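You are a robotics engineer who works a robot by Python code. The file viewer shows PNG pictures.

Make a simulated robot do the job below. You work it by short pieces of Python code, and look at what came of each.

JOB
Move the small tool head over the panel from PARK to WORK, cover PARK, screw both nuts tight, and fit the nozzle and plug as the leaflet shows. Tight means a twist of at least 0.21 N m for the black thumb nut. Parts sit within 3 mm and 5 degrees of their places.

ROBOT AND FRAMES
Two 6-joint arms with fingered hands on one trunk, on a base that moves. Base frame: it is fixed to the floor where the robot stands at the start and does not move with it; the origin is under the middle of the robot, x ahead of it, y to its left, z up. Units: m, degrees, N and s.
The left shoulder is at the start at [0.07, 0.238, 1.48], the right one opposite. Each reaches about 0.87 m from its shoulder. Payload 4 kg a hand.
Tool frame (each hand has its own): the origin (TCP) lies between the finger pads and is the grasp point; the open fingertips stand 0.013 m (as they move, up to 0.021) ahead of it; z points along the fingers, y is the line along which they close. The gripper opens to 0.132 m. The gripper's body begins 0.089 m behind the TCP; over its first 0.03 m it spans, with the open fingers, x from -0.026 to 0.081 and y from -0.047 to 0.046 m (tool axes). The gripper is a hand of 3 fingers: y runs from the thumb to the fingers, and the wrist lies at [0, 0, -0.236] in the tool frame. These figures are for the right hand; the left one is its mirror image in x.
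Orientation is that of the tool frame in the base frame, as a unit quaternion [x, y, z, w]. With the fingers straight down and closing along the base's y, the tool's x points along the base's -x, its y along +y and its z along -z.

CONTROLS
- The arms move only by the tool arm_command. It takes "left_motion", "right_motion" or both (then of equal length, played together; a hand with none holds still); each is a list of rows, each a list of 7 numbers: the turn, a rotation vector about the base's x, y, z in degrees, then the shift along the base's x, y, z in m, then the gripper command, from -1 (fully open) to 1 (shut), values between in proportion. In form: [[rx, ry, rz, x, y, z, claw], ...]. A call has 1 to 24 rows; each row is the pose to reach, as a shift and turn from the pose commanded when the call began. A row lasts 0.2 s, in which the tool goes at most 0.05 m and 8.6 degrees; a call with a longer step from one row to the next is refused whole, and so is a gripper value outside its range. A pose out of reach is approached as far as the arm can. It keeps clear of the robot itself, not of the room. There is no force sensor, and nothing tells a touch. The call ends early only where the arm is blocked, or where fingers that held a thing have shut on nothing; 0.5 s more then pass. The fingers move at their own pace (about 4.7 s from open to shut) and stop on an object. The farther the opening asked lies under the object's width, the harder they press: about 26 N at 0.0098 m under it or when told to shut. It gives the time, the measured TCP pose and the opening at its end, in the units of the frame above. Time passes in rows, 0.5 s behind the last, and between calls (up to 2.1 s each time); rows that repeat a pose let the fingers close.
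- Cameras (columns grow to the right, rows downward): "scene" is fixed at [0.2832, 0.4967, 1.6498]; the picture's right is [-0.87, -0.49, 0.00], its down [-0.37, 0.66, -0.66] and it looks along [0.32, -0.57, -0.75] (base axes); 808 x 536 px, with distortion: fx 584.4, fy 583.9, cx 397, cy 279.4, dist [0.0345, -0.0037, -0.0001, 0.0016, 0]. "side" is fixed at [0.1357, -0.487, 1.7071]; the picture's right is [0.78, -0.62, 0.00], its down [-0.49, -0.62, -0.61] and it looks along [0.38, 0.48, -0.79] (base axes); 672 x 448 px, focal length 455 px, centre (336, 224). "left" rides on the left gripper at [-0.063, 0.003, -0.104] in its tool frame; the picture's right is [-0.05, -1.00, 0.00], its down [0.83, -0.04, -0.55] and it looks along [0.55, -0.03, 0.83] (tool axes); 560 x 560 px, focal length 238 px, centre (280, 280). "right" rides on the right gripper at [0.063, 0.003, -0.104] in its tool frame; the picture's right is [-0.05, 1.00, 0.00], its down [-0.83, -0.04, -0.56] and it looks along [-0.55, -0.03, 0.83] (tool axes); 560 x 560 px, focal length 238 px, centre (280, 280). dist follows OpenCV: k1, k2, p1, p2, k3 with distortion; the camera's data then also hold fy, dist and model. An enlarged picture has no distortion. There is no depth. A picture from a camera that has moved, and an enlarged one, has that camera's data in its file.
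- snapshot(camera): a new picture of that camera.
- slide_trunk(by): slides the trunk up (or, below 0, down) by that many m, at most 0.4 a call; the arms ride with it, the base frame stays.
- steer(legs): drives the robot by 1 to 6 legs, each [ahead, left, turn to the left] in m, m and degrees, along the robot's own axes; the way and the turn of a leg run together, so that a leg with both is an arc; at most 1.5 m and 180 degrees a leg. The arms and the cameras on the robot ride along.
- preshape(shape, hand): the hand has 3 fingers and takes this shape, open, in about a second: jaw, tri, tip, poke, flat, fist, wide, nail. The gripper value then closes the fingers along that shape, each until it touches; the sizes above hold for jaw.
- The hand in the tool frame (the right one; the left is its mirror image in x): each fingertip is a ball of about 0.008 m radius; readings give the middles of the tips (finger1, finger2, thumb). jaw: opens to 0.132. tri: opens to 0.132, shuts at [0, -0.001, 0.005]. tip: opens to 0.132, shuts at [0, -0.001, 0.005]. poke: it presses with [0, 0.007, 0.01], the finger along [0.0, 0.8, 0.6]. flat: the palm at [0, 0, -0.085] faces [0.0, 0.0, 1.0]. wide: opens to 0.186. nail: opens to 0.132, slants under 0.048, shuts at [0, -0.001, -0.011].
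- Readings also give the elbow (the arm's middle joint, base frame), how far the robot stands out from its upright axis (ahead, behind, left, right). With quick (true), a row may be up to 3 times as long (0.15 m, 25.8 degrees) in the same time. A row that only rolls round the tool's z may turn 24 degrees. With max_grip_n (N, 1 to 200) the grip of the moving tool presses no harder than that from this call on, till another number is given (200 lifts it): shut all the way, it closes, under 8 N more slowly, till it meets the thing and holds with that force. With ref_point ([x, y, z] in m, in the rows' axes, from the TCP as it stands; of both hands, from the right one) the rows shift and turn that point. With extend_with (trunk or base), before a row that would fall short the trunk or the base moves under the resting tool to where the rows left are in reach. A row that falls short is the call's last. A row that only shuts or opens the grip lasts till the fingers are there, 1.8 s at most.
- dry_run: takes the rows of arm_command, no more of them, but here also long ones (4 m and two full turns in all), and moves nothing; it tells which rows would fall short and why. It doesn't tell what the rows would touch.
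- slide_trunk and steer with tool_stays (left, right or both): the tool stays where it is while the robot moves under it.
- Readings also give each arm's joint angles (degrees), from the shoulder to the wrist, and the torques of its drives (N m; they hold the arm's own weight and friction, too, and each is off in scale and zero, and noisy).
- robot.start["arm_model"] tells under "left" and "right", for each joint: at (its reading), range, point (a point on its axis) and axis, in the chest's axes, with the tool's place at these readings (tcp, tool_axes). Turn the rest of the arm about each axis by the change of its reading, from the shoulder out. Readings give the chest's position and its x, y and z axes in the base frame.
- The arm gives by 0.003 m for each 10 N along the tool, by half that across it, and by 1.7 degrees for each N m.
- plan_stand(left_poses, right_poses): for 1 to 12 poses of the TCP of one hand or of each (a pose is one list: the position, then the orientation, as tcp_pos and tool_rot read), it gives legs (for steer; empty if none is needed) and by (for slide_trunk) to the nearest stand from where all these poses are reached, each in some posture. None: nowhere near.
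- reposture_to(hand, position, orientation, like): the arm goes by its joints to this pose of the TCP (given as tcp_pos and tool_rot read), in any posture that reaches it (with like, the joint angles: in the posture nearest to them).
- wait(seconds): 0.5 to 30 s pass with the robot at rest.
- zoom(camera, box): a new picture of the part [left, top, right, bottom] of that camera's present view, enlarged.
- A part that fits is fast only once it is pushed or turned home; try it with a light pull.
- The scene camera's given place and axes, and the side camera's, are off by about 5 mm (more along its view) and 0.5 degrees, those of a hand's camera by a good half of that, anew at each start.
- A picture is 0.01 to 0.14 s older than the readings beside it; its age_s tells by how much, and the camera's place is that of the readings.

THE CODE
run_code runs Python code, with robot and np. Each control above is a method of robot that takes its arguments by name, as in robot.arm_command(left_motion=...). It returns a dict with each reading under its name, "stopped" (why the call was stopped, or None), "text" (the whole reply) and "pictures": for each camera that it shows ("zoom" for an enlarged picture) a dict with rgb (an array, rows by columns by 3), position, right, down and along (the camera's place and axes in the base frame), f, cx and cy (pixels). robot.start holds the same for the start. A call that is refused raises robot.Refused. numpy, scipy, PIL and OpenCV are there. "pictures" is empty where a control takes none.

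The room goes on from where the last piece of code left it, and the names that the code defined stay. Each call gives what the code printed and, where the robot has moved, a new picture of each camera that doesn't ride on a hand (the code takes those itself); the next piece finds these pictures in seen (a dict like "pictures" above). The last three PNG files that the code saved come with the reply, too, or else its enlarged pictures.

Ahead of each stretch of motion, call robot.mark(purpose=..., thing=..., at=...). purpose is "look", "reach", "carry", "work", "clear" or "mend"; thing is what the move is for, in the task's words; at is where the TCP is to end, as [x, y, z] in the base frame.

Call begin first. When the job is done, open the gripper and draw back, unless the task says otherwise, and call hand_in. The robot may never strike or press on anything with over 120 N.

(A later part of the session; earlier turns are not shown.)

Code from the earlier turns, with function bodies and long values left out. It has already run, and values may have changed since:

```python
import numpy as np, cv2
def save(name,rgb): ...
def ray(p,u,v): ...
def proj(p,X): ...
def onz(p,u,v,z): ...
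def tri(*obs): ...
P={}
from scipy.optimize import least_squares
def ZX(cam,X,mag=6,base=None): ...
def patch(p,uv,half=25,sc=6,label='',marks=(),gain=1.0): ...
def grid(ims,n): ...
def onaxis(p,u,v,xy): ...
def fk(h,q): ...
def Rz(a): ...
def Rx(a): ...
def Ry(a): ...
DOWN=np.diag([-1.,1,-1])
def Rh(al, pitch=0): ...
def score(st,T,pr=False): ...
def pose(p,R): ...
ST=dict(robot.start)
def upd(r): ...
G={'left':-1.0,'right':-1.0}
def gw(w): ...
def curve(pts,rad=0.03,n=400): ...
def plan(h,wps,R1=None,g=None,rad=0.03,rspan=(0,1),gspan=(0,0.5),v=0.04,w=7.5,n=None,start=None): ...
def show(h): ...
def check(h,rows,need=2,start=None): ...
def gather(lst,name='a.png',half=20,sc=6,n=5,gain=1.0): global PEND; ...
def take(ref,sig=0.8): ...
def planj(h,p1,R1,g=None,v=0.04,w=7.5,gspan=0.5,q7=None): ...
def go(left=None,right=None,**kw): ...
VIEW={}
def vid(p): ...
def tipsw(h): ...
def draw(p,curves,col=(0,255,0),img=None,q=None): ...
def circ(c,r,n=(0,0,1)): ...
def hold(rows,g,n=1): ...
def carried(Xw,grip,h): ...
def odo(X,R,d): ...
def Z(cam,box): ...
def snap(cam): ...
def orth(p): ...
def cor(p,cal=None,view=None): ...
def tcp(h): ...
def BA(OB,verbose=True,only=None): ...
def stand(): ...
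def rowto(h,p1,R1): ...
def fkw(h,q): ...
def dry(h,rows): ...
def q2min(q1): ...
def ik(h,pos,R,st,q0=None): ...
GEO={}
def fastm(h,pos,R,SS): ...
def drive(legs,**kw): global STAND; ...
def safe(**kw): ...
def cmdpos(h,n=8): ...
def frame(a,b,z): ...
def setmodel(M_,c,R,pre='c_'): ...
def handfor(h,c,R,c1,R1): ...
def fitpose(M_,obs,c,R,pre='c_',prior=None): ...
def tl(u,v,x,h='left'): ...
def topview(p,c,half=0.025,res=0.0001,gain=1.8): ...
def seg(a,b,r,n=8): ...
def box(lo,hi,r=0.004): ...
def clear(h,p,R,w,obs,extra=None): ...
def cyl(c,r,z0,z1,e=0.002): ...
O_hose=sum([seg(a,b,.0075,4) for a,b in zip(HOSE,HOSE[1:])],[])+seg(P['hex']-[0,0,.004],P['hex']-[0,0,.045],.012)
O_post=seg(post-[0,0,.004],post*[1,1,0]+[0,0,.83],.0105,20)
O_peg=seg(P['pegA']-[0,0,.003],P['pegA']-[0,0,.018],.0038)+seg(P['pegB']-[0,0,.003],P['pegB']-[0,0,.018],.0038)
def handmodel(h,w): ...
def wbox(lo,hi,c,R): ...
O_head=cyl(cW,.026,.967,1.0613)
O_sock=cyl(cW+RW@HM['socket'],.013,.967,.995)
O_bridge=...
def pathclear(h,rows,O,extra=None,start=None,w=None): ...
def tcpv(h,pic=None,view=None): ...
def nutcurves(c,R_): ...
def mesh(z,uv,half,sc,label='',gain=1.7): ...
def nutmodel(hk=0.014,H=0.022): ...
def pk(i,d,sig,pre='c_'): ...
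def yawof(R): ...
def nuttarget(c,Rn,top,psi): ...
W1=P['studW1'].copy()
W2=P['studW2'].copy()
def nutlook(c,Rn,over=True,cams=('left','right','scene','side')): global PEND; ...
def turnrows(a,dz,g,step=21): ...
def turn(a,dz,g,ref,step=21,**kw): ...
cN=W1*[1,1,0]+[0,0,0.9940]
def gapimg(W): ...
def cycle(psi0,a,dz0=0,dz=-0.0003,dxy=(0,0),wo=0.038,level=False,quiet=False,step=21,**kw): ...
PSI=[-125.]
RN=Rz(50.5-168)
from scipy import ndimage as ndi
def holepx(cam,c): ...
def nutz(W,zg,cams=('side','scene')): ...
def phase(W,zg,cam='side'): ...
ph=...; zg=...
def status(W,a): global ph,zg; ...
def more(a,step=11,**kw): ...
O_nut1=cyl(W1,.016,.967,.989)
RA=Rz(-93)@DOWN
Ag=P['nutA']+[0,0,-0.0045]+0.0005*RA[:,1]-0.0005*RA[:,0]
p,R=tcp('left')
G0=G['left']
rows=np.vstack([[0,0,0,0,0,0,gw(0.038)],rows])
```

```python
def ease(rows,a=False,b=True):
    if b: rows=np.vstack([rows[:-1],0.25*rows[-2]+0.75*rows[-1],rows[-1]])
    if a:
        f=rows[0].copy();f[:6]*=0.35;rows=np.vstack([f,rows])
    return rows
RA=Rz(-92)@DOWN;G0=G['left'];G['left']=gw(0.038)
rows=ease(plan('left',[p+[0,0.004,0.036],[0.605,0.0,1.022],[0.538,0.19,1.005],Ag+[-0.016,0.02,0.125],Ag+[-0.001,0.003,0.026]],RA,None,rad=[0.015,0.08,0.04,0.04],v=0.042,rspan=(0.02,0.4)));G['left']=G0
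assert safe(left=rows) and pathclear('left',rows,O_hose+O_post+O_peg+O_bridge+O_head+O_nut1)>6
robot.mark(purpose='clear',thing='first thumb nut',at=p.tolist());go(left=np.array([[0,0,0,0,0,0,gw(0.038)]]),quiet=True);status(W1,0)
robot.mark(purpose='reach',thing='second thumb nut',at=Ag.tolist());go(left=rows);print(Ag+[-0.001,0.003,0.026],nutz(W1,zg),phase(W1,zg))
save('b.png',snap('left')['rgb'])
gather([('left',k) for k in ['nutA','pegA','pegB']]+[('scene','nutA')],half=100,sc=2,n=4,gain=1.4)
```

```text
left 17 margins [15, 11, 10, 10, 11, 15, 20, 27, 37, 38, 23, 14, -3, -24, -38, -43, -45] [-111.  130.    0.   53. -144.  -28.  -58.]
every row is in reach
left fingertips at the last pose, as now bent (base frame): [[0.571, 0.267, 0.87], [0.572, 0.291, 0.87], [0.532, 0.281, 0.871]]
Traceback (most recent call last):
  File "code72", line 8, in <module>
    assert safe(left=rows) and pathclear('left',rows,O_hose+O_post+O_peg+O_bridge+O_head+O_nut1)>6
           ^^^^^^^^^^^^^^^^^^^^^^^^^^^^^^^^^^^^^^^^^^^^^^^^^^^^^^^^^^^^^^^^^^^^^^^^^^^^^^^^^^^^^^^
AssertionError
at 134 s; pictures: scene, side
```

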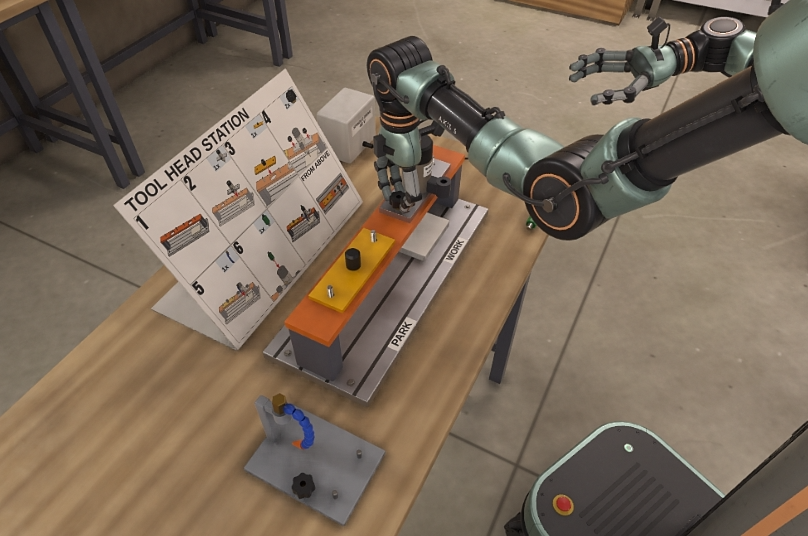

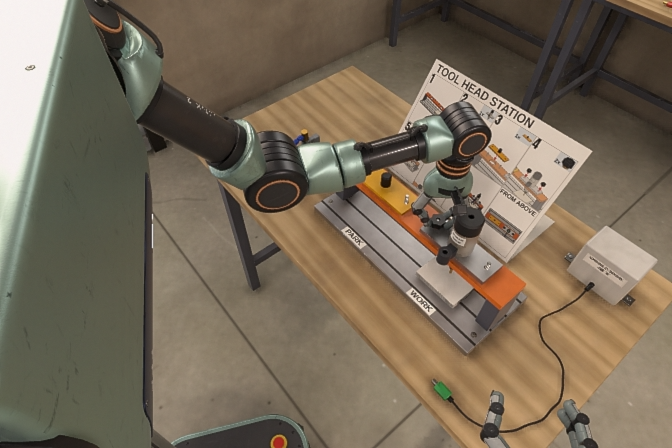

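```python
def q2of(pos):
    es,w,fa,sh=GEO['left'];st=stand();v=Rz(-st[2])@(np.array(pos)+[0,0,.2363]-[st[0],st[1],st[3]])-sh;dd=np.linalg.norm(w,axis=1);i0=dd.argmax()
    s=v[1]/-np.interp(-np.linalg.norm(v),-dd[i0:],w[i0:,2]);return 99 if s>1 else int(np.degrees(np.arcsin(s)))
xs=np.arange(0.48,0.67,0.03)
for z in(0.885,0.93,0.97,1.005):
    print('z',z,xs)
    for y in(0.08,0.14,0.2,0.24,0.29,0.32): print('   y',y,[q2of([x,y,z]) for x in xs])
```

```text
z 0.885 [0.48 0.51 0.54 0.57 0.6  0.63 0.66]
   y 0.08 [36, 35, 34, 32, 31, 30, 28]
   y 0.14 [45, 43, 41, 39, 37, 35, 33]
   y 0.2 [53, 50, 47, 45, 42, 40, 37]
   y 0.24 [57, 53, 50, 47, 45, 42, 40]
   y 0.29 [59, 56, 53, 49, 46, 44, 46]
   y 0.32 [60, 56, 53, 50, 46, 48, 49]
z 0.93 [0.48 0.51 0.54 0.57 0.6  0.63 0.66]
   y 0.08 [44, 41, 39, 37, 35, 33, 31]
   y 0.14 [56, 52, 49, 45, 43, 40, 37]
   y 0.2 [67, 61, 56, 52, 48, 45, 42]
   y 0.24 [72, 65, 60, 55, 51, 47, 44]
   y 0.29 [75, 68, 62, 57, 53, 49, 46]
   y 0.32 [75, 68, 62, 57, 53, 49, 49]
z 0.97 [0.48 0.51 0.54 0.57 0.6  0.63 0.66]
   y 0.08 [52, 49, 45, 42, 39, 37, 35]
   y 0.14 [71, 63, 57, 52, 48, 44, 41]
   y 0.2 [99, 78, 67, 60, 54, 50, 46]
   y 0.24 [99, 99, 72, 64, 58, 53, 48]
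   y 0.29 [99, 99, 75, 66, 60, 54, 50]
   y 0.32 [99, 99, 74, 66, 60, 55, 50]
z 1.005 [0.48 0.51 0.54 0.57 0.6  0.63 0.66]
   y 0.08 [64, 57, 52, 47, 43, 40, 37]
   y 0.14 [99, 81, 67, 59, 53, 48, 44]
   y 0.2 [99, 99, 99, 69, 61, 55, 50]
   y 0.24 [99, 99, 99, 74, 64, 58, 52]
   y 0.29 [99, 99, 99, 77, 67, 60, 54]
   y 0.32 [99, 99, 99, 77, 67, 60, 54]
at 134 s; pictures: none, as the robot has not moved
```

```python
G0=G['left'];G['left']=gw(0.038)
rows=ease(plan('left',[p+[0,0.004,0.036],[0.565,-0.02,0.995],[0.483,0.2,0.892],[0.488,0.295,0.888],Ag+[-0.002,0.003,0.026]],RA,None,rad=[0.015,0.08,0.06,0.035],v=0.042,rspan=(0.02,0.4)));G['left']=G0
assert safe(left=rows) and pathclear('left',rows,O_hose+O_post+O_peg+O_bridge+O_head+O_sock+O_nut1+cyl(P['nutA'],.016,.83,.8525))>6
print([q2of(p+r[3:6]) for r in rows])
robot.mark(purpose='clear',thing='first thumb nut',at=p.tolist());go(left=np.array([[0,0,0,0,0,0,gw(0.038)]]),quiet=True);status(W1,0)
robot.mark(purpose='reach',thing='second thumb nut',at=Ag.tolist());go(left=rows);print(Ag+[-0.002,0.003,0.026],nutz(W1,zg),phase(W1,zg))
save('b.png',snap('left')['rgb'])
gather([('left',k) for k in ['nutA','pegA','pegB']]+[('scene','nutA')],half=100,sc=2,n=4,gain=1.4)
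```

```text
left 17 margins [15, 11, 10, 11, 13, 17, 23, 30, 37, 44, 40, 37, 36, 39, 53, 53, 51] [ -6.  50.   0.  53.  59. -62.  -9.]
clear mm [9, 15, 23, 21, 23, 25, 30, 36, 42, 50, 42, 21, 22, 23, 13, 11, 9]
[5, 8, 12, 17, 23, 29, 35, 41, 46, 50, 53, 56, 58, 58, 52, 50, 49]
[(0.9892, 0.0, 372), (0.989, 0.0002, 467)] (33.5, 0.26) lag 0.5 [ 0.6507 -0.1704  0.9871] -123.9 [-124.0] 0.0376 [19.85, 0.96, 0.02, 6.71, 0.04, -0.02, 0.0]
left [0.5515 0.2801 0.8744] z [ 0.0028 -0.0001 -1.    ] y [ 0.999  -0.0446  0.0028] w 0.0379 q [-6.8, 50.3, 0.0, 54.4, 59.7, -61.9, -8.8] tau [5.72, 9.53, 0.02, 2.61, -0.04, -0.06, 0.0] tips [[-0.0123, 0.0266, 0.0037], [0.0124, 0.0274, 0.0057], [0.0002, -0.0281, 0.0039]]
[0.5517 0.2833 0.8741] [(0.9892, 0.0, 372), (0.989, 0.0001, 468)] (33.4, 0.26)
at 140 s; pictures: scene, side, b.png, a.png
```

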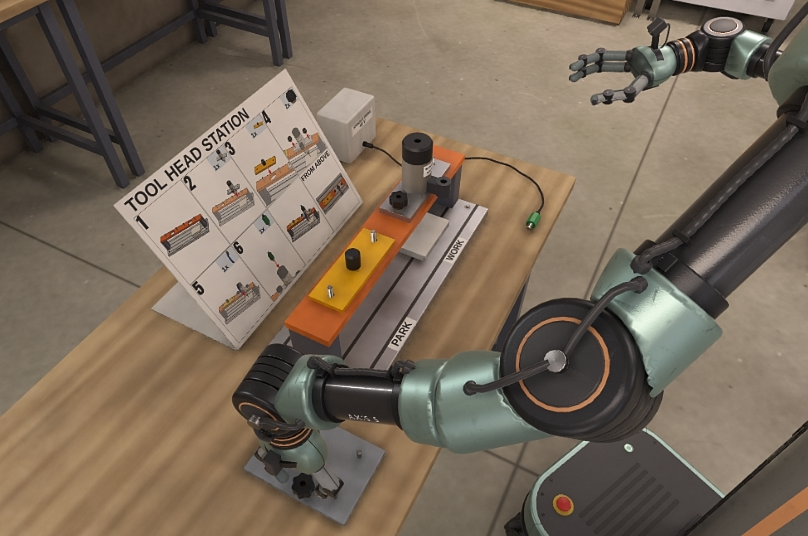

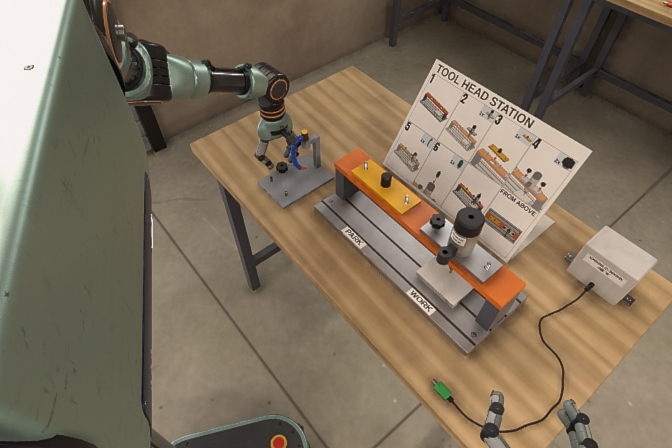

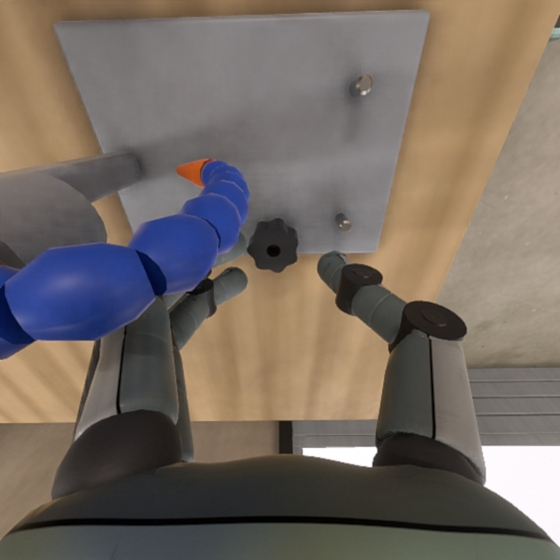

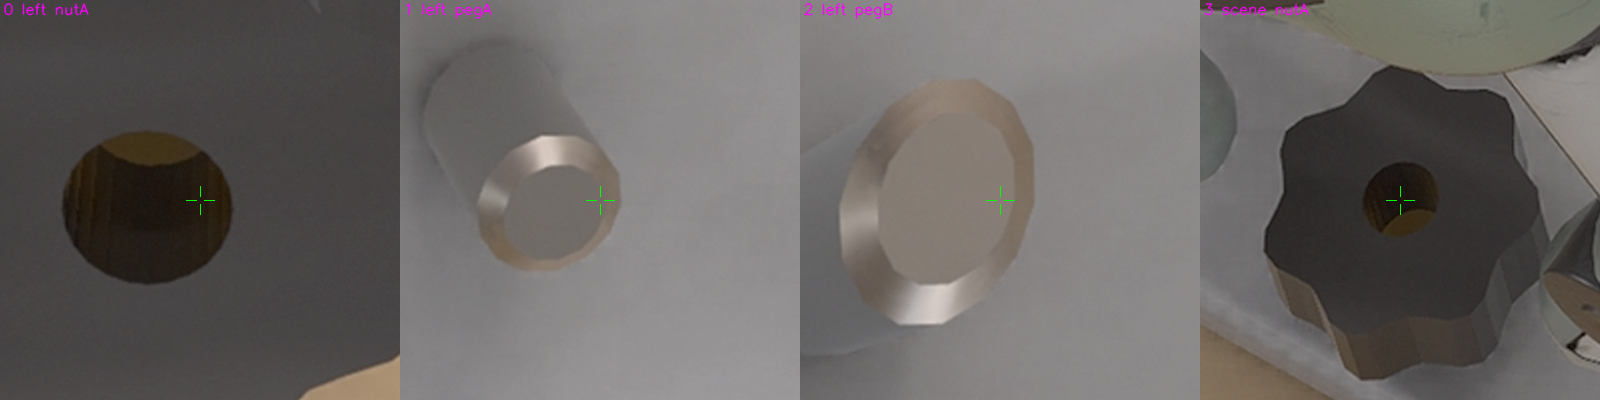

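```python
def viewfit(obs,sr=0.2,sp=0.0015):
    v=vid(obs[0][1])
    f=lambda x:np.r_[np.concatenate([(proj(cor(p_,view={v:x}),P[k])[0]-[u,w])/s for k,p_,u,w,s in obs]),x/np.r_[[np.radians(sr)]*3,[sp]*3]]
    s=least_squares(f,np.zeros(6),x_scale=0.001);VIEW[v]=s.x;print('viewfit',s.fun.round(1))
viewfit(take({0:(148,207),1:(552,213),2:(947,198)},1.2))
pv,Rv=tcpv('left');print(pv,Rv[:,2],tcp('left')[0])
def tipcheck(h,lst,name='a.png'):
    pv,Rv=tcpv(h);TT=pv+np.array(ST[h+'_fingertips'])@Rv.T;ims=[]
    for cam,i in lst:
        t_=TT[i];z=ZX(cam,t_,6);q=cor(z);z['rgb']=draw(z,[circ(t_,0.0078,t_-q['position'])]);ims.append(patch(z,proj(q,t_)[0],50,4,gain=1.4))
    save(name,grid(ims,3))
tipcheck('left',[('scene',1),('scene',2),('side',2),('side',1),('right',2),('right',0)])
```

```text
viewfit [-0.2  0.7  0.5 -1.2 -0.1  0.3 -0.1  0.7 -1.   1.6 -0.4  0.7]
[0.5489 0.2802 0.8732] [ 0.0027  0.0003 -1.    ] [0.5515 0.2801 0.8744]
at 140 s; pictures: a.png
```

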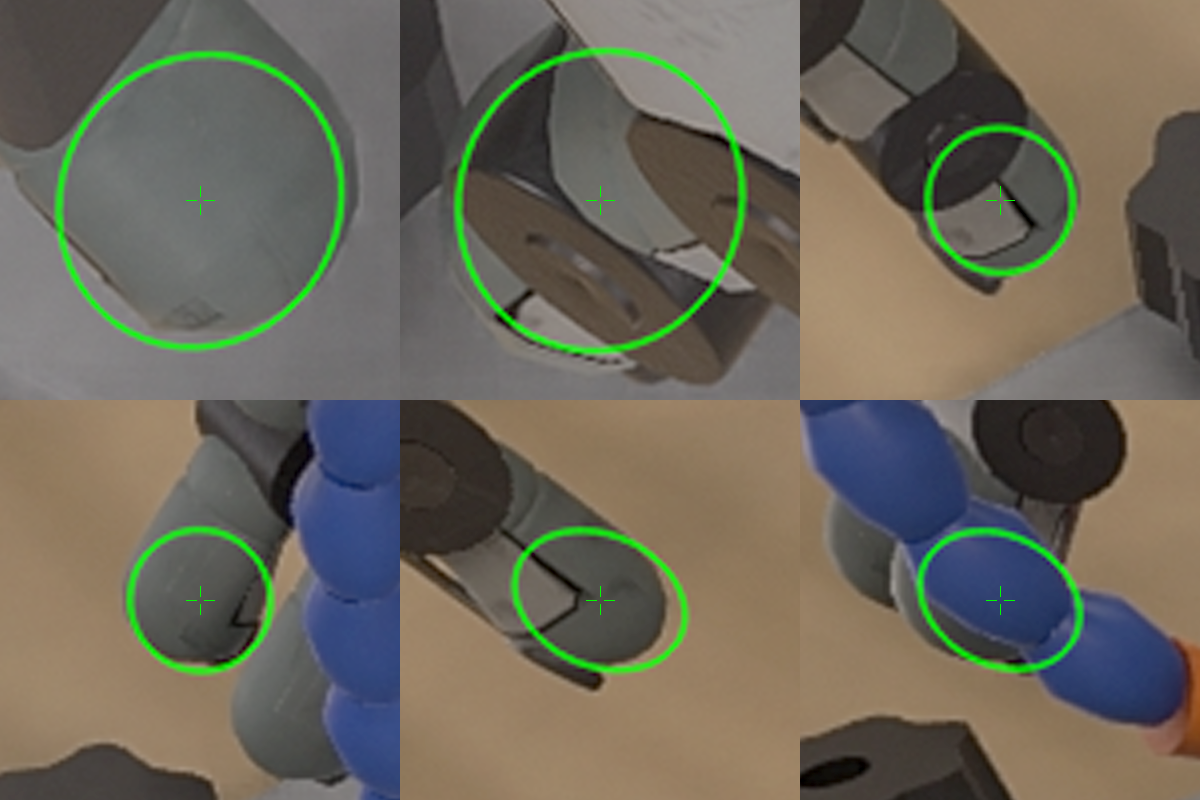

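```python
RA=Rz(-93)@DOWN;Ag=P['nutA']+[0,0,-0.004]+0.0003*RA[:,1]-0.0003*RA[:,0]
st=tcpv('left');rows=plan('left',[Ag+[0,0,0.017],Ag],RA,gw(0.035),rad=0.004,v=0.009,rspan=(0,0.3),start=st);assert safe(left=rows)
assert pathclear('left',rows,O_hose+O_post+O_peg,start=st)>=3
rows=hold(rows,1.0,2)
robot.mark(purpose='reach',thing='second thumb nut',at=Ag.tolist());go(left=rows,max_grip_n=9);print(Ag,ST['clock'])
GRIP_N=tcp('left');NZ0=ZX('left',GRIP_N[0],4)
assert 0.02<ST['left_gripper_width']<0.029
robot.mark(purpose='carry',thing='second thumb nut',at=(W2+[0,0,0.007]).tolist())
go(left=np.array([[0,0,0,-0.0005*i,0.0003*i,z,1] for i,z in enumerate((0.003,0.009,0.017,0.025,0.033))]))
NZ1=ZX('left',tcp('left')[0],4);save('b.png',(255*(np.hstack([NZ0['rgb'],NZ1['rgb']])/255.)**0.65).astype(np.uint8))
gather([('side','hex'),('side','noztip'),('left','pegA'),('left','pegB')],half=100,sc=2,n=4,gain=1.4)
```

```text
left 4 margins [50, 47, 44, 42] [  1.  46.   0.  44.  55. -61. -16.]
clear mm [6, 7, 7, 5]
left [0.5551 0.2792 0.85  ] z [-0.0001 -0.0028 -1.    ] y [ 0.9986 -0.0531  0.0001] w 0.024 q [0.7, 46.1, 0.0, 44.0, 55.9, -60.5, -15.5] tau [8.04, 8.72, -0.16, 2.72, 0.04, 0.0, -0.02] tips [[-0.0116, 0.0197, 0.0047], [0.0122, 0.0204, 0.0054], [0.0002, -0.0198, 0.0035]]
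[0.5535 0.2805 0.8486] 142.4
left [0.5551 0.2809 0.8808] z [ 0.0014 -0.0015 -1.    ] y [ 0.9986 -0.0531  0.0014] w 0.0235 q [-6.8, 51.1, 0.0, 55.1, 60.4, -62.8, -9.0] tau [6.78, 9.34, 0.01, 2.23, 0.05, -0.07, -0.09] tips [[-0.0116, 0.0197, 0.0047], [0.0116, 0.0206, 0.0043], [0.0002, -0.0198, 0.0035]]
at 144 s; pictures: scene, side, b.png, a.png
```

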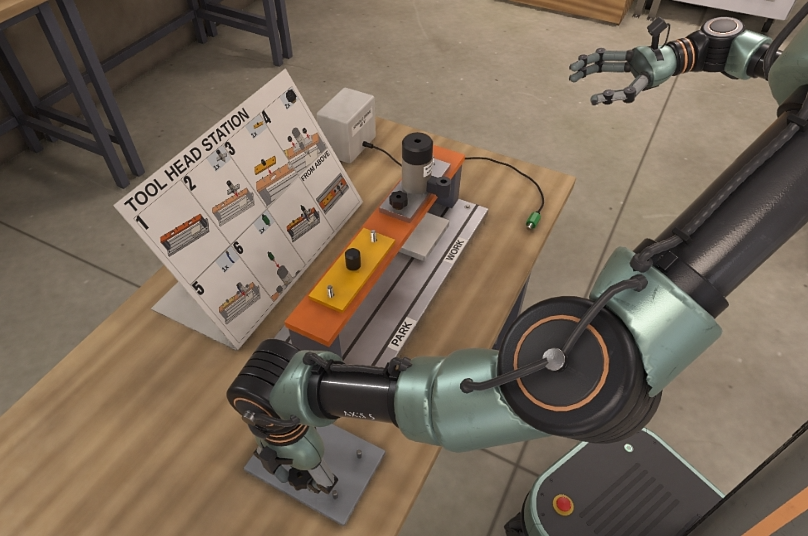

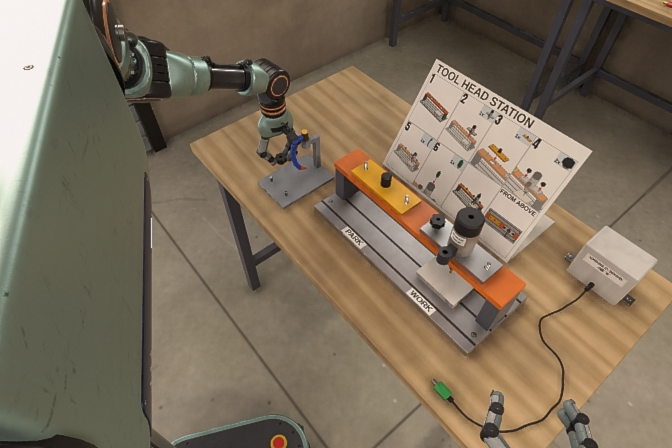

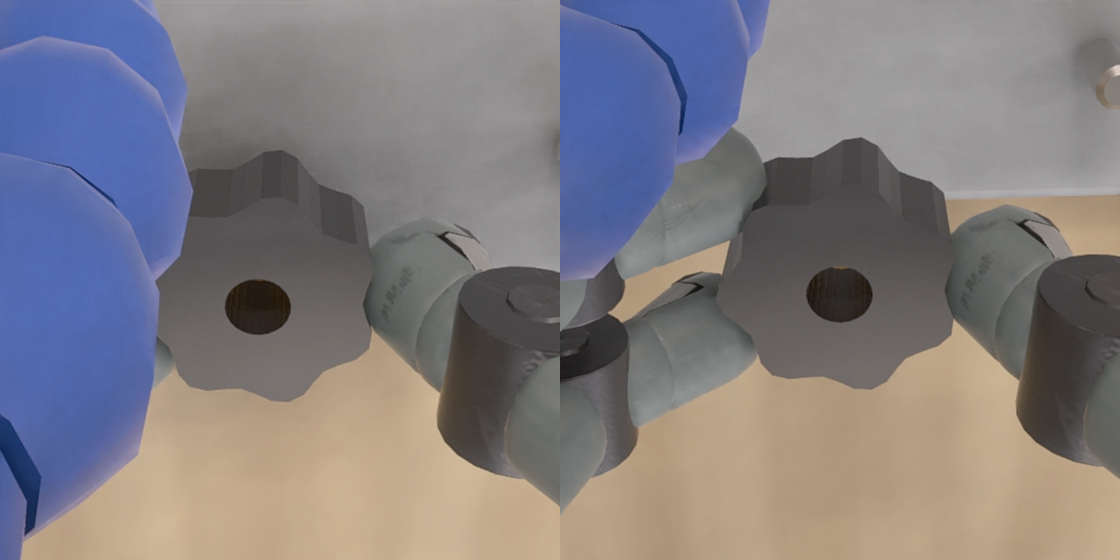

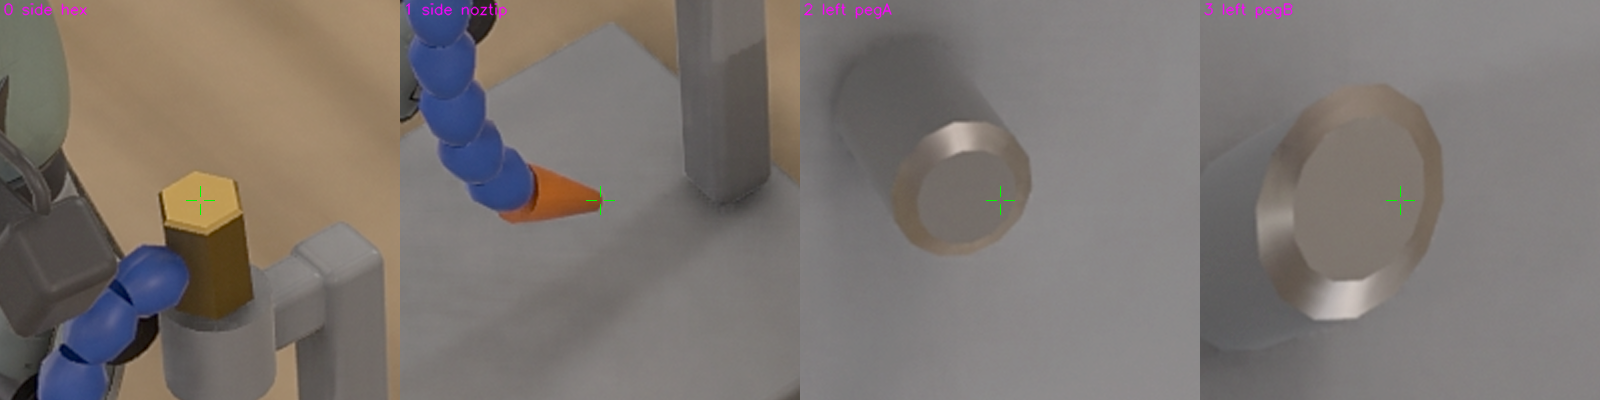

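```python
viewfit(take({2:(966,197),3:(1360,199)},1.2));pv,Rv=tcpv('left');print(pv)
cN=pv+Rv@[0.0003,0.0,-0.003]
a=holepx('left',cN);b=holepx('side',cN);cN,e=tri((cor(a[0]),a[1],a[2]),(cor(b[0]),b[1],b[2]));print(cN,e,a[3],b[3],Rv.T@(cN-pv))
RN=Rz(0);nutlook(cN,RN);NT=Rv.T@(cN-pv);NR=Rv.T@RN
R2_=Rz(-54)@DOWN;p2=W2+[0,0,.022+.0045]-R2_@NT
rows=ease(plan('left',[[0.49,0.293,0.888],[0.484,0.19,0.895],[0.635,-0.13,1.095],p2*[1,1,0]+[0,-0.004,1.098],p2],R2_,None,rad=[0.035,0.06,0.08,0.022],v=0.046,rspan=(0.4,0.8),start=(pv,Rv)))
print(safe(left=rows));pathclear('left',rows,O_hose+O_post+O_peg+O_bridge+O_head+O_sock+O_nut1,extra=[[0,0,.012,.01]],w=0.024,start=(pv,Rv))
```

```text
viewfit [ 0.3  0.  -0.2 -0.  -0.2  0.6 -0.3  0.9  0.1 -0.1]
[0.5535 0.281  0.8811]
[0.5538 0.2815 0.884 ] [0.0001, 0.0001] 6581 195 [ 0.0005  0.0002 -0.0029]
left 20 margins [52, 38, 37, 39, 43, 39, 30, 22, 15, 9, 4, 1, 0, 1, 4, 7, 8, 9, 9, 9] [ 46.  -8.   0.  42.  -6. -89.  66.]
left hand would fall short: row 13 (row 13: joint 5 at its end (1 is at the shoulder); short by 0.012 m and 1.0 degrees; another posture of the arm reaches the last pose; with extend_with the robot looks for a place from which the rows are in reach)
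left fingertips at the last pose, as now bent (base frame): [[0.678, -0.296, 1.005], [0.664, -0.277, 1.005], [0.638, -0.31, 1.006]]
False
clear mm [15, 23, 24, 32, 58, 48, 42, 37, 39, 38, 56, 75, 60, 24, 13, 19, 17, 7, 6, 6]
at 144 s; pictures: scene, side, a.png
```

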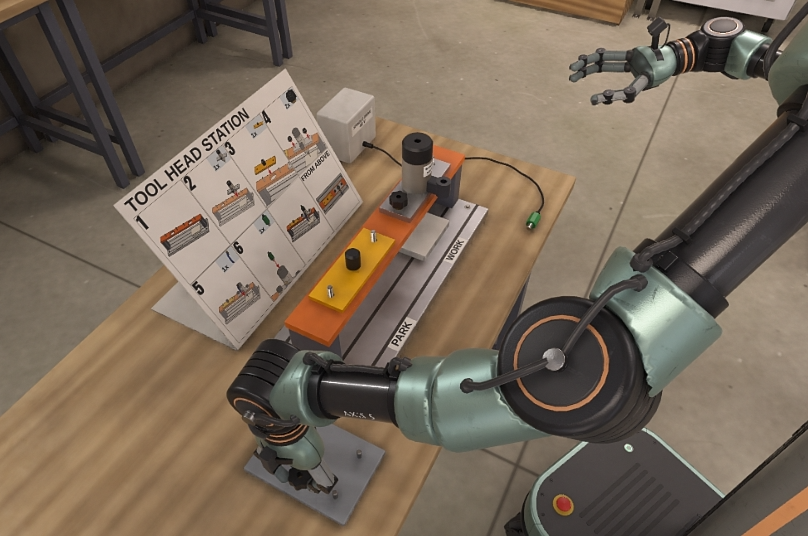

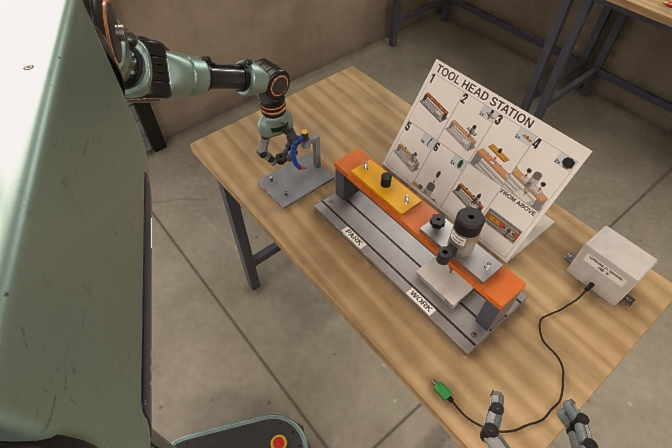

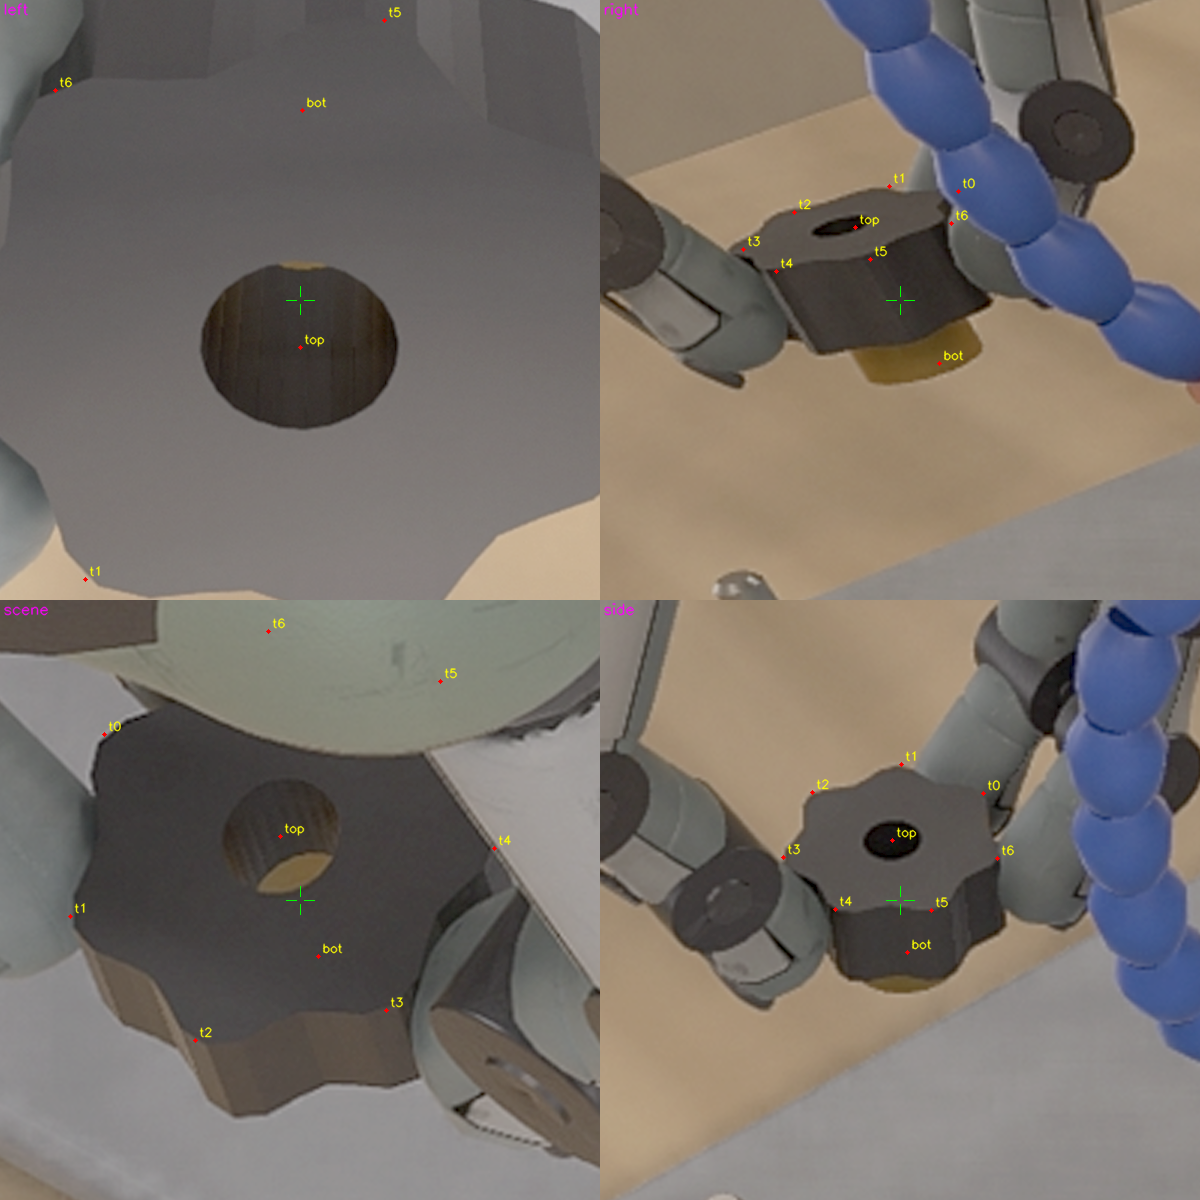

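```python
rows=ease(plan('left',[[0.49,0.293,0.888],[0.484,0.19,0.895],[0.625,-0.03,1.025],[0.672,-0.165,1.10],p2*[1,1,0]+[0.003,-0.008,1.098],p2],R2_,None,rad=[0.035,0.06,0.08,0.05,0.022],v=0.046,rspan=(0.4,0.8),start=(pv,Rv)))
assert safe(left=rows) and check('left',rows,3)
assert pathclear('left',rows,O_hose+O_post+O_peg+O_bridge+O_head+O_sock+O_nut1,extra=[[0,0,.012,.01]],w=0.024,start=(pv,Rv))>=5
robot.mark(purpose='carry',thing='second thumb nut',at=(W2+[0,0,0.007]).tolist());go(left=rows);print(p2)
p,R=tcp('left');cN=p+R@NT;RN=R@NR;nutlook(cN,RN)
```

```text
left 20 margins [52, 38, 37, 40, 45, 37, 29, 22, 16, 11, 7, 5, 3, 4, 6, 9, 8, 9, 9, 9] [ 46.  -8.   0.  42.  -6. -89.  66.]
left 20 margins [52, 38, 37, 40, 45, 37, 29, 22, 16, 11, 7, 5, 3, 4, 6, 9, 8, 9, 9, 9] [ 46.  -8.   0.  42.  -6. -89.  66.]
clear mm [15, 23, 24, 32, 50, 35, 23, 16, 10, 16, 41, 62, 54, 26, 16, 21, 21, 9, 6, 6]
left [ 0.6539 -0.2993  1.008 ] z [ 0.0027  0.0009 -1.    ] y [0.8103 0.586  0.0027] w 0.0235 q [43.9, -8.0, 0.0, 47.0, -5.8, -90.8, 65.4] tau [23.95, -1.19, -0.05, 6.85, 0.04, -0.03, -0.08] tips [[-0.0116, 0.0197, 0.0047], [0.0116, 0.0206, 0.0043], [0.0002, -0.0198, 0.0035]]
[ 0.6551 -0.2988  1.0078]
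at 149 s; pictures: scene, side, a.png
```

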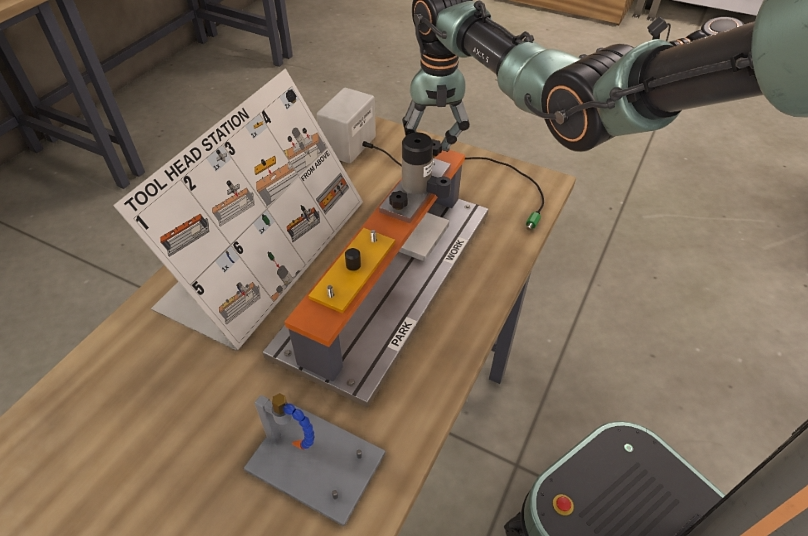

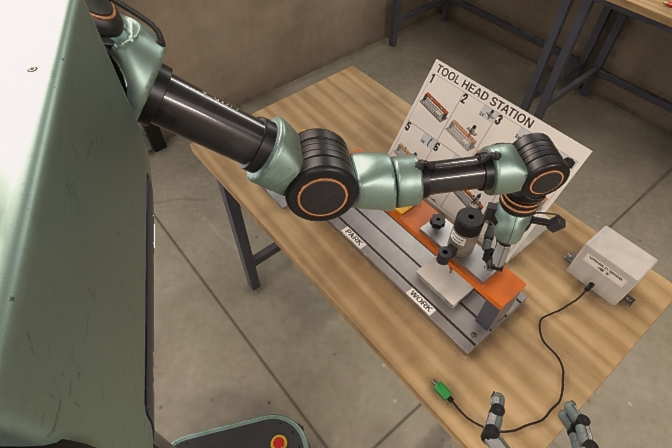

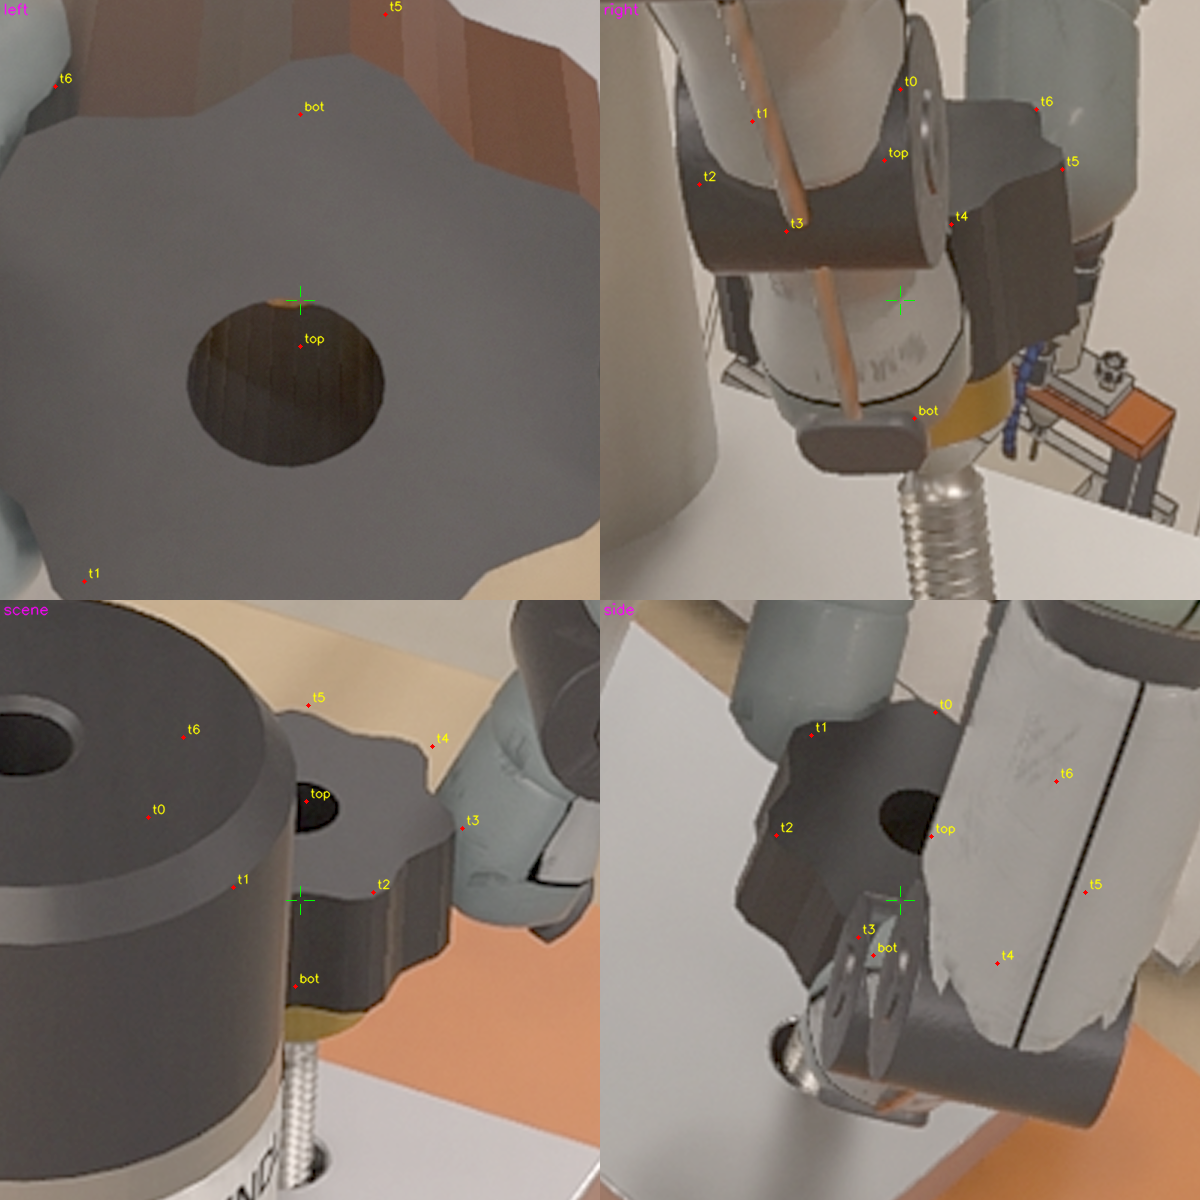

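```python
NM=nutmodel(.014,.022)
obn=pk(0,{'top':(286,382),'t5':(353,55)},1)+pk(1,{'t5':(1062,152),'b5':(1079,319)},1.0)+pk(1,{'studW2':(938,468)},0.6,'')+pk(2,{'top':(297,807),'t2':(368,899),'t3':(455,828),'b3':(449,941)},0.7)+pk(3,{'top':(920,821),'b2':(735,903)},0.7)
cN,RN=fitpose(NM,obn,cN,RN,prior=[.003]*3+[.01,.01,.06]);d=W2-(cN+RN@NM['bot']);print(d,cN-W2)
assert np.linalg.norm(d[:2])<0.003
robot.mark(purpose='carry',thing='second thumb nut',at=(W2+[0,0,0.007]).tolist())
rows=np.array([[0,0,0,d[0],d[1],-z,1] for z in(0.0012,0.0035,0.006,0.009)]);assert safe(left=rows);go(left=rows);cN=cN+rows[-1,3:6]
assert ST['left_joint torques'][3]>5.6
rest=cN[2]-0.9940+0.0012
rows=np.array([[0,0,0,0,0,-rest*f,1] for f in(0.35,0.7,1)]);assert safe(left=rows);go(left=rows)
cN=W2*[1,1,0]+[0,0,0.9941];nutlook(cN,RN)
```

```text
res [-0.2  0.1  0.1 -0.1 -0.3  1.5  0.1  0.7  0.  -1.4 -0.2 -1.   1.3 -1.2
 -0.2  0.1 -1.   0.2 -0.4 -0.6 -0.4 -0.2 -0.  -0.3  0.  -0.6 -0.  -0.1
  0.5 -0.7  0.  -0.6 -0.3  0.3  0.   0.6  0.2 -2.4 -0.7  0.7] 
sd [0.0001 0.0001 0.0001 0.3744 0.3979 0.3728] 
pose [ 0.6539 -0.297   1.0116] [-1.2916  0.4366 41.2805]
[ 0.001  -0.0009 -0.0054] [-0.0012  0.0014  0.0274]
left 4 margins [9, 9, 9, 9] [ 45.  -8.   0.  42.  -6. -87.  66.]
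left [ 0.6542 -0.2997  1.0009] z [ 0.0009  0.0018 -1.    ] y [0.8103 0.586  0.0018] w 0.0235 q [44.7, -7.9, 0.0, 43.9, -5.7, -88.7, 65.7] tau [23.74, -1.7, -0.03, 6.78, -0.06, 0.06, -0.01] tips [[-0.0116, 0.0197, 0.0047], [0.0116, 0.0206, 0.0043], [0.0002, -0.0198, 0.0035]]
left 3 margins [9, 9, 9] [ 46.  -8.   0.  40.  -6. -86.  66.]
left [ 0.6555 -0.2995  0.992 ] z [ 0.0045 -0.     -1.    ] y [0.8119 0.5838 0.0036] w 0.0234 q [45.3, -7.7, 0.0, 41.2, -5.5, -86.5, 65.8] tau [24.26, -0.4, -0.1, 5.85, -0.31, 0.22, 0.0] tips [[-0.0118, 0.019, 0.0046], [0.0116, 0.0206, 0.0043], [0.0002, -0.0198, 0.0035]]
at 151 s; pictures: scene, side, a.png
```

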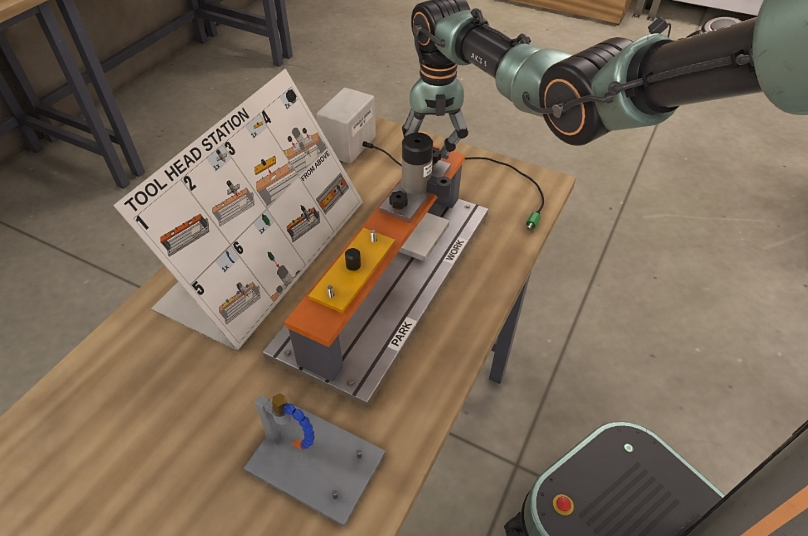

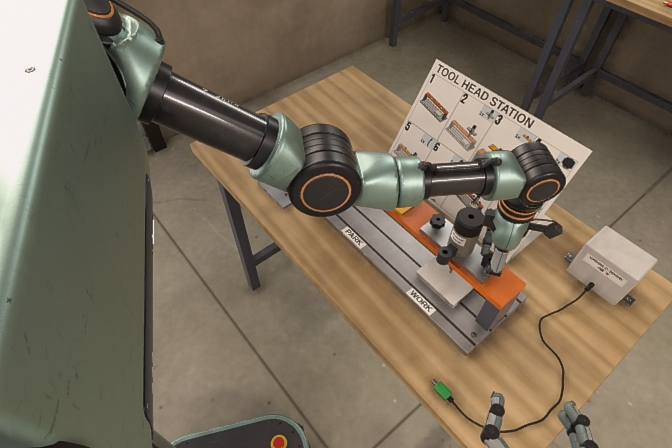

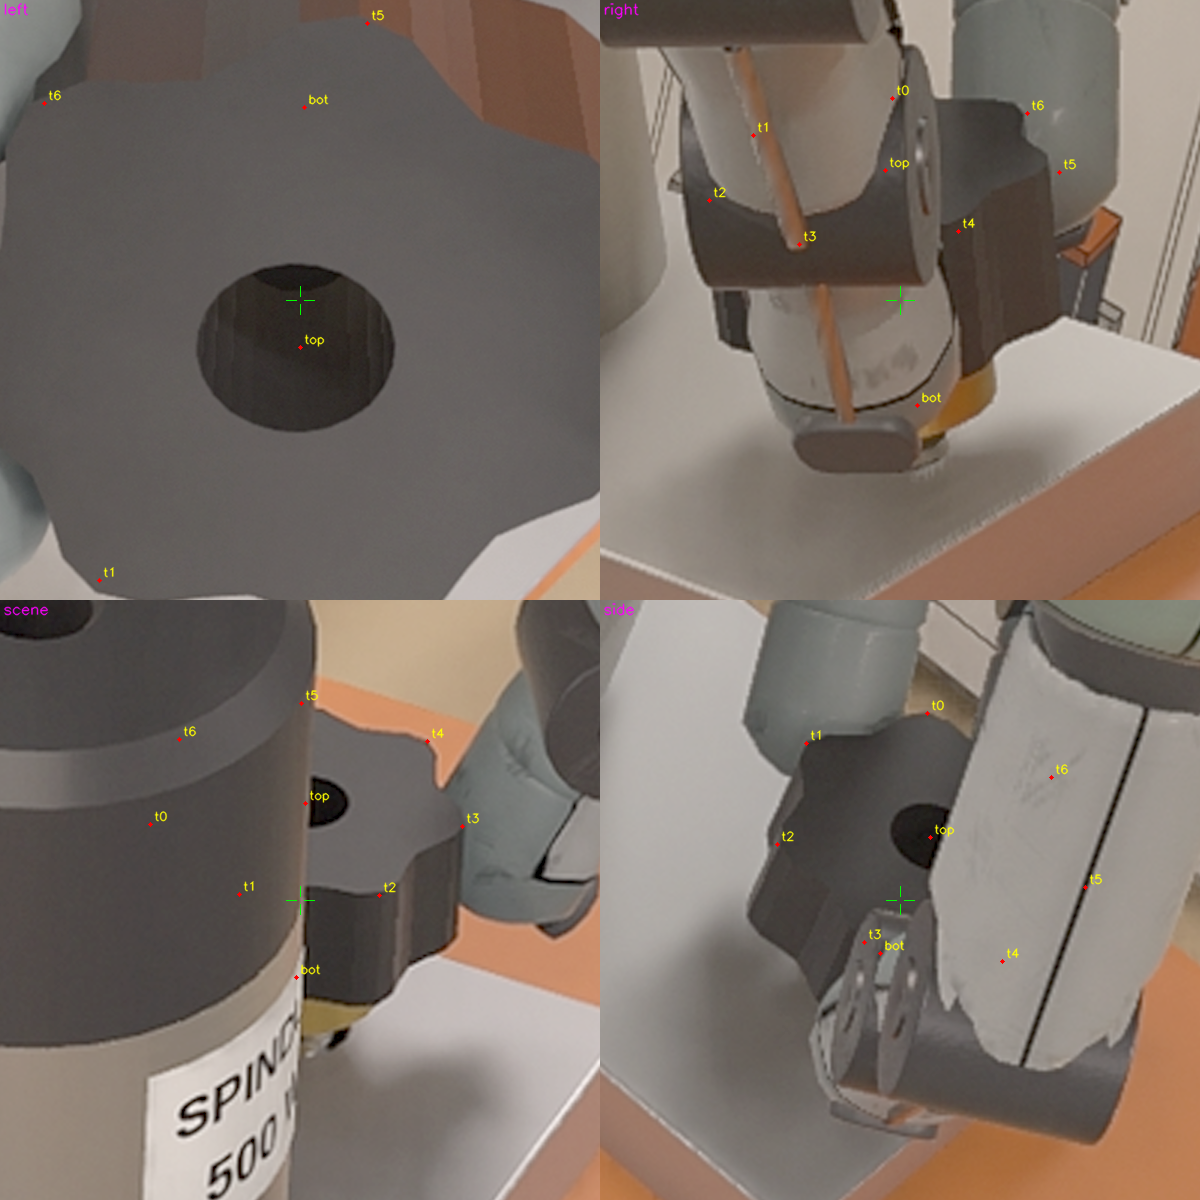

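```python
p,R=tcp('left')
for psi in(-50,-54,-134,-138,-142): print(psi,round(1000*clear('left',W2*[1,1,0]+[0,0,0.988],Rz(psi)@DOWN,.038,O_head),1))
def nutz(W,zg,cams=('side',)):
    o=[]
    for cam in cams:
        z,u,v,n=holepx(cam,W*[1,1,0]+[0,0,zg]);zz,e=onaxis(z,u,v,W);o.append((float(zz),e,n))
    return o
def status(W,a):
    global zg,ph
    o=nutz(W,zg);zg=o[0][0] if abs(o[0][0]-zg)<0.001 else zg;p2=phase(W,zg);lag=(p2[0]-ph[0]-a+25.7)%51.43-25.7;ph=p2
    print(o,ph,'lag',round(lag,1),tcp('left')[0],round(yawof(tcp('left')[1]),1),PSI,ST['left_gripper_width'],ST['left_joint torques']);return lag,-ST['left_joint torques'][6]
assert safe(left=turnrows(-83,0,1))
robot.mark(purpose='work',thing='second thumb nut',at=(W2*[1,1,0]+[0,0,0.986]).tolist())
PSI=[-54.];zg=0.9941;ph=(41.3,0)
turn(-83,-0.0005,1,R@[0.0004,0,0.004],step=17,quiet=True);PSI=[-137.];status(W2,-83)
cycle(-53,-84,quiet=True,step=22,max_grip_n=14);status(W2,-84)
cN[2]=zg;nutlook(cN,RN,False)
```

```text
-50 2.4
-54 5.2
-134 9.1
-138 5.8
-142 2.4
left 4 margins [9, 9, 9, 9] [ 46.  -8.   0.  40.  -5. -86. -17.]
[(0.9939, 0.0002, 467)] (12.1, 0.26) lag 2.4 [ 0.6554 -0.2985  0.9918] -137.4 [-137.0] 0.0234 [25.91, -1.26, -0.03, 7.19, 0.19, 0.81, -0.1]
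[(0.9936, 0.0001, 477)] (31.3, 0.25) lag 0.3 [ 0.6562 -0.2985  0.9886] -137.3 [-137] 0.0234 [26.24, -3.03, -0.06, 7.38, 0.93, 0.27, -0.12]
at 157 s; pictures: scene, side, a.png
```

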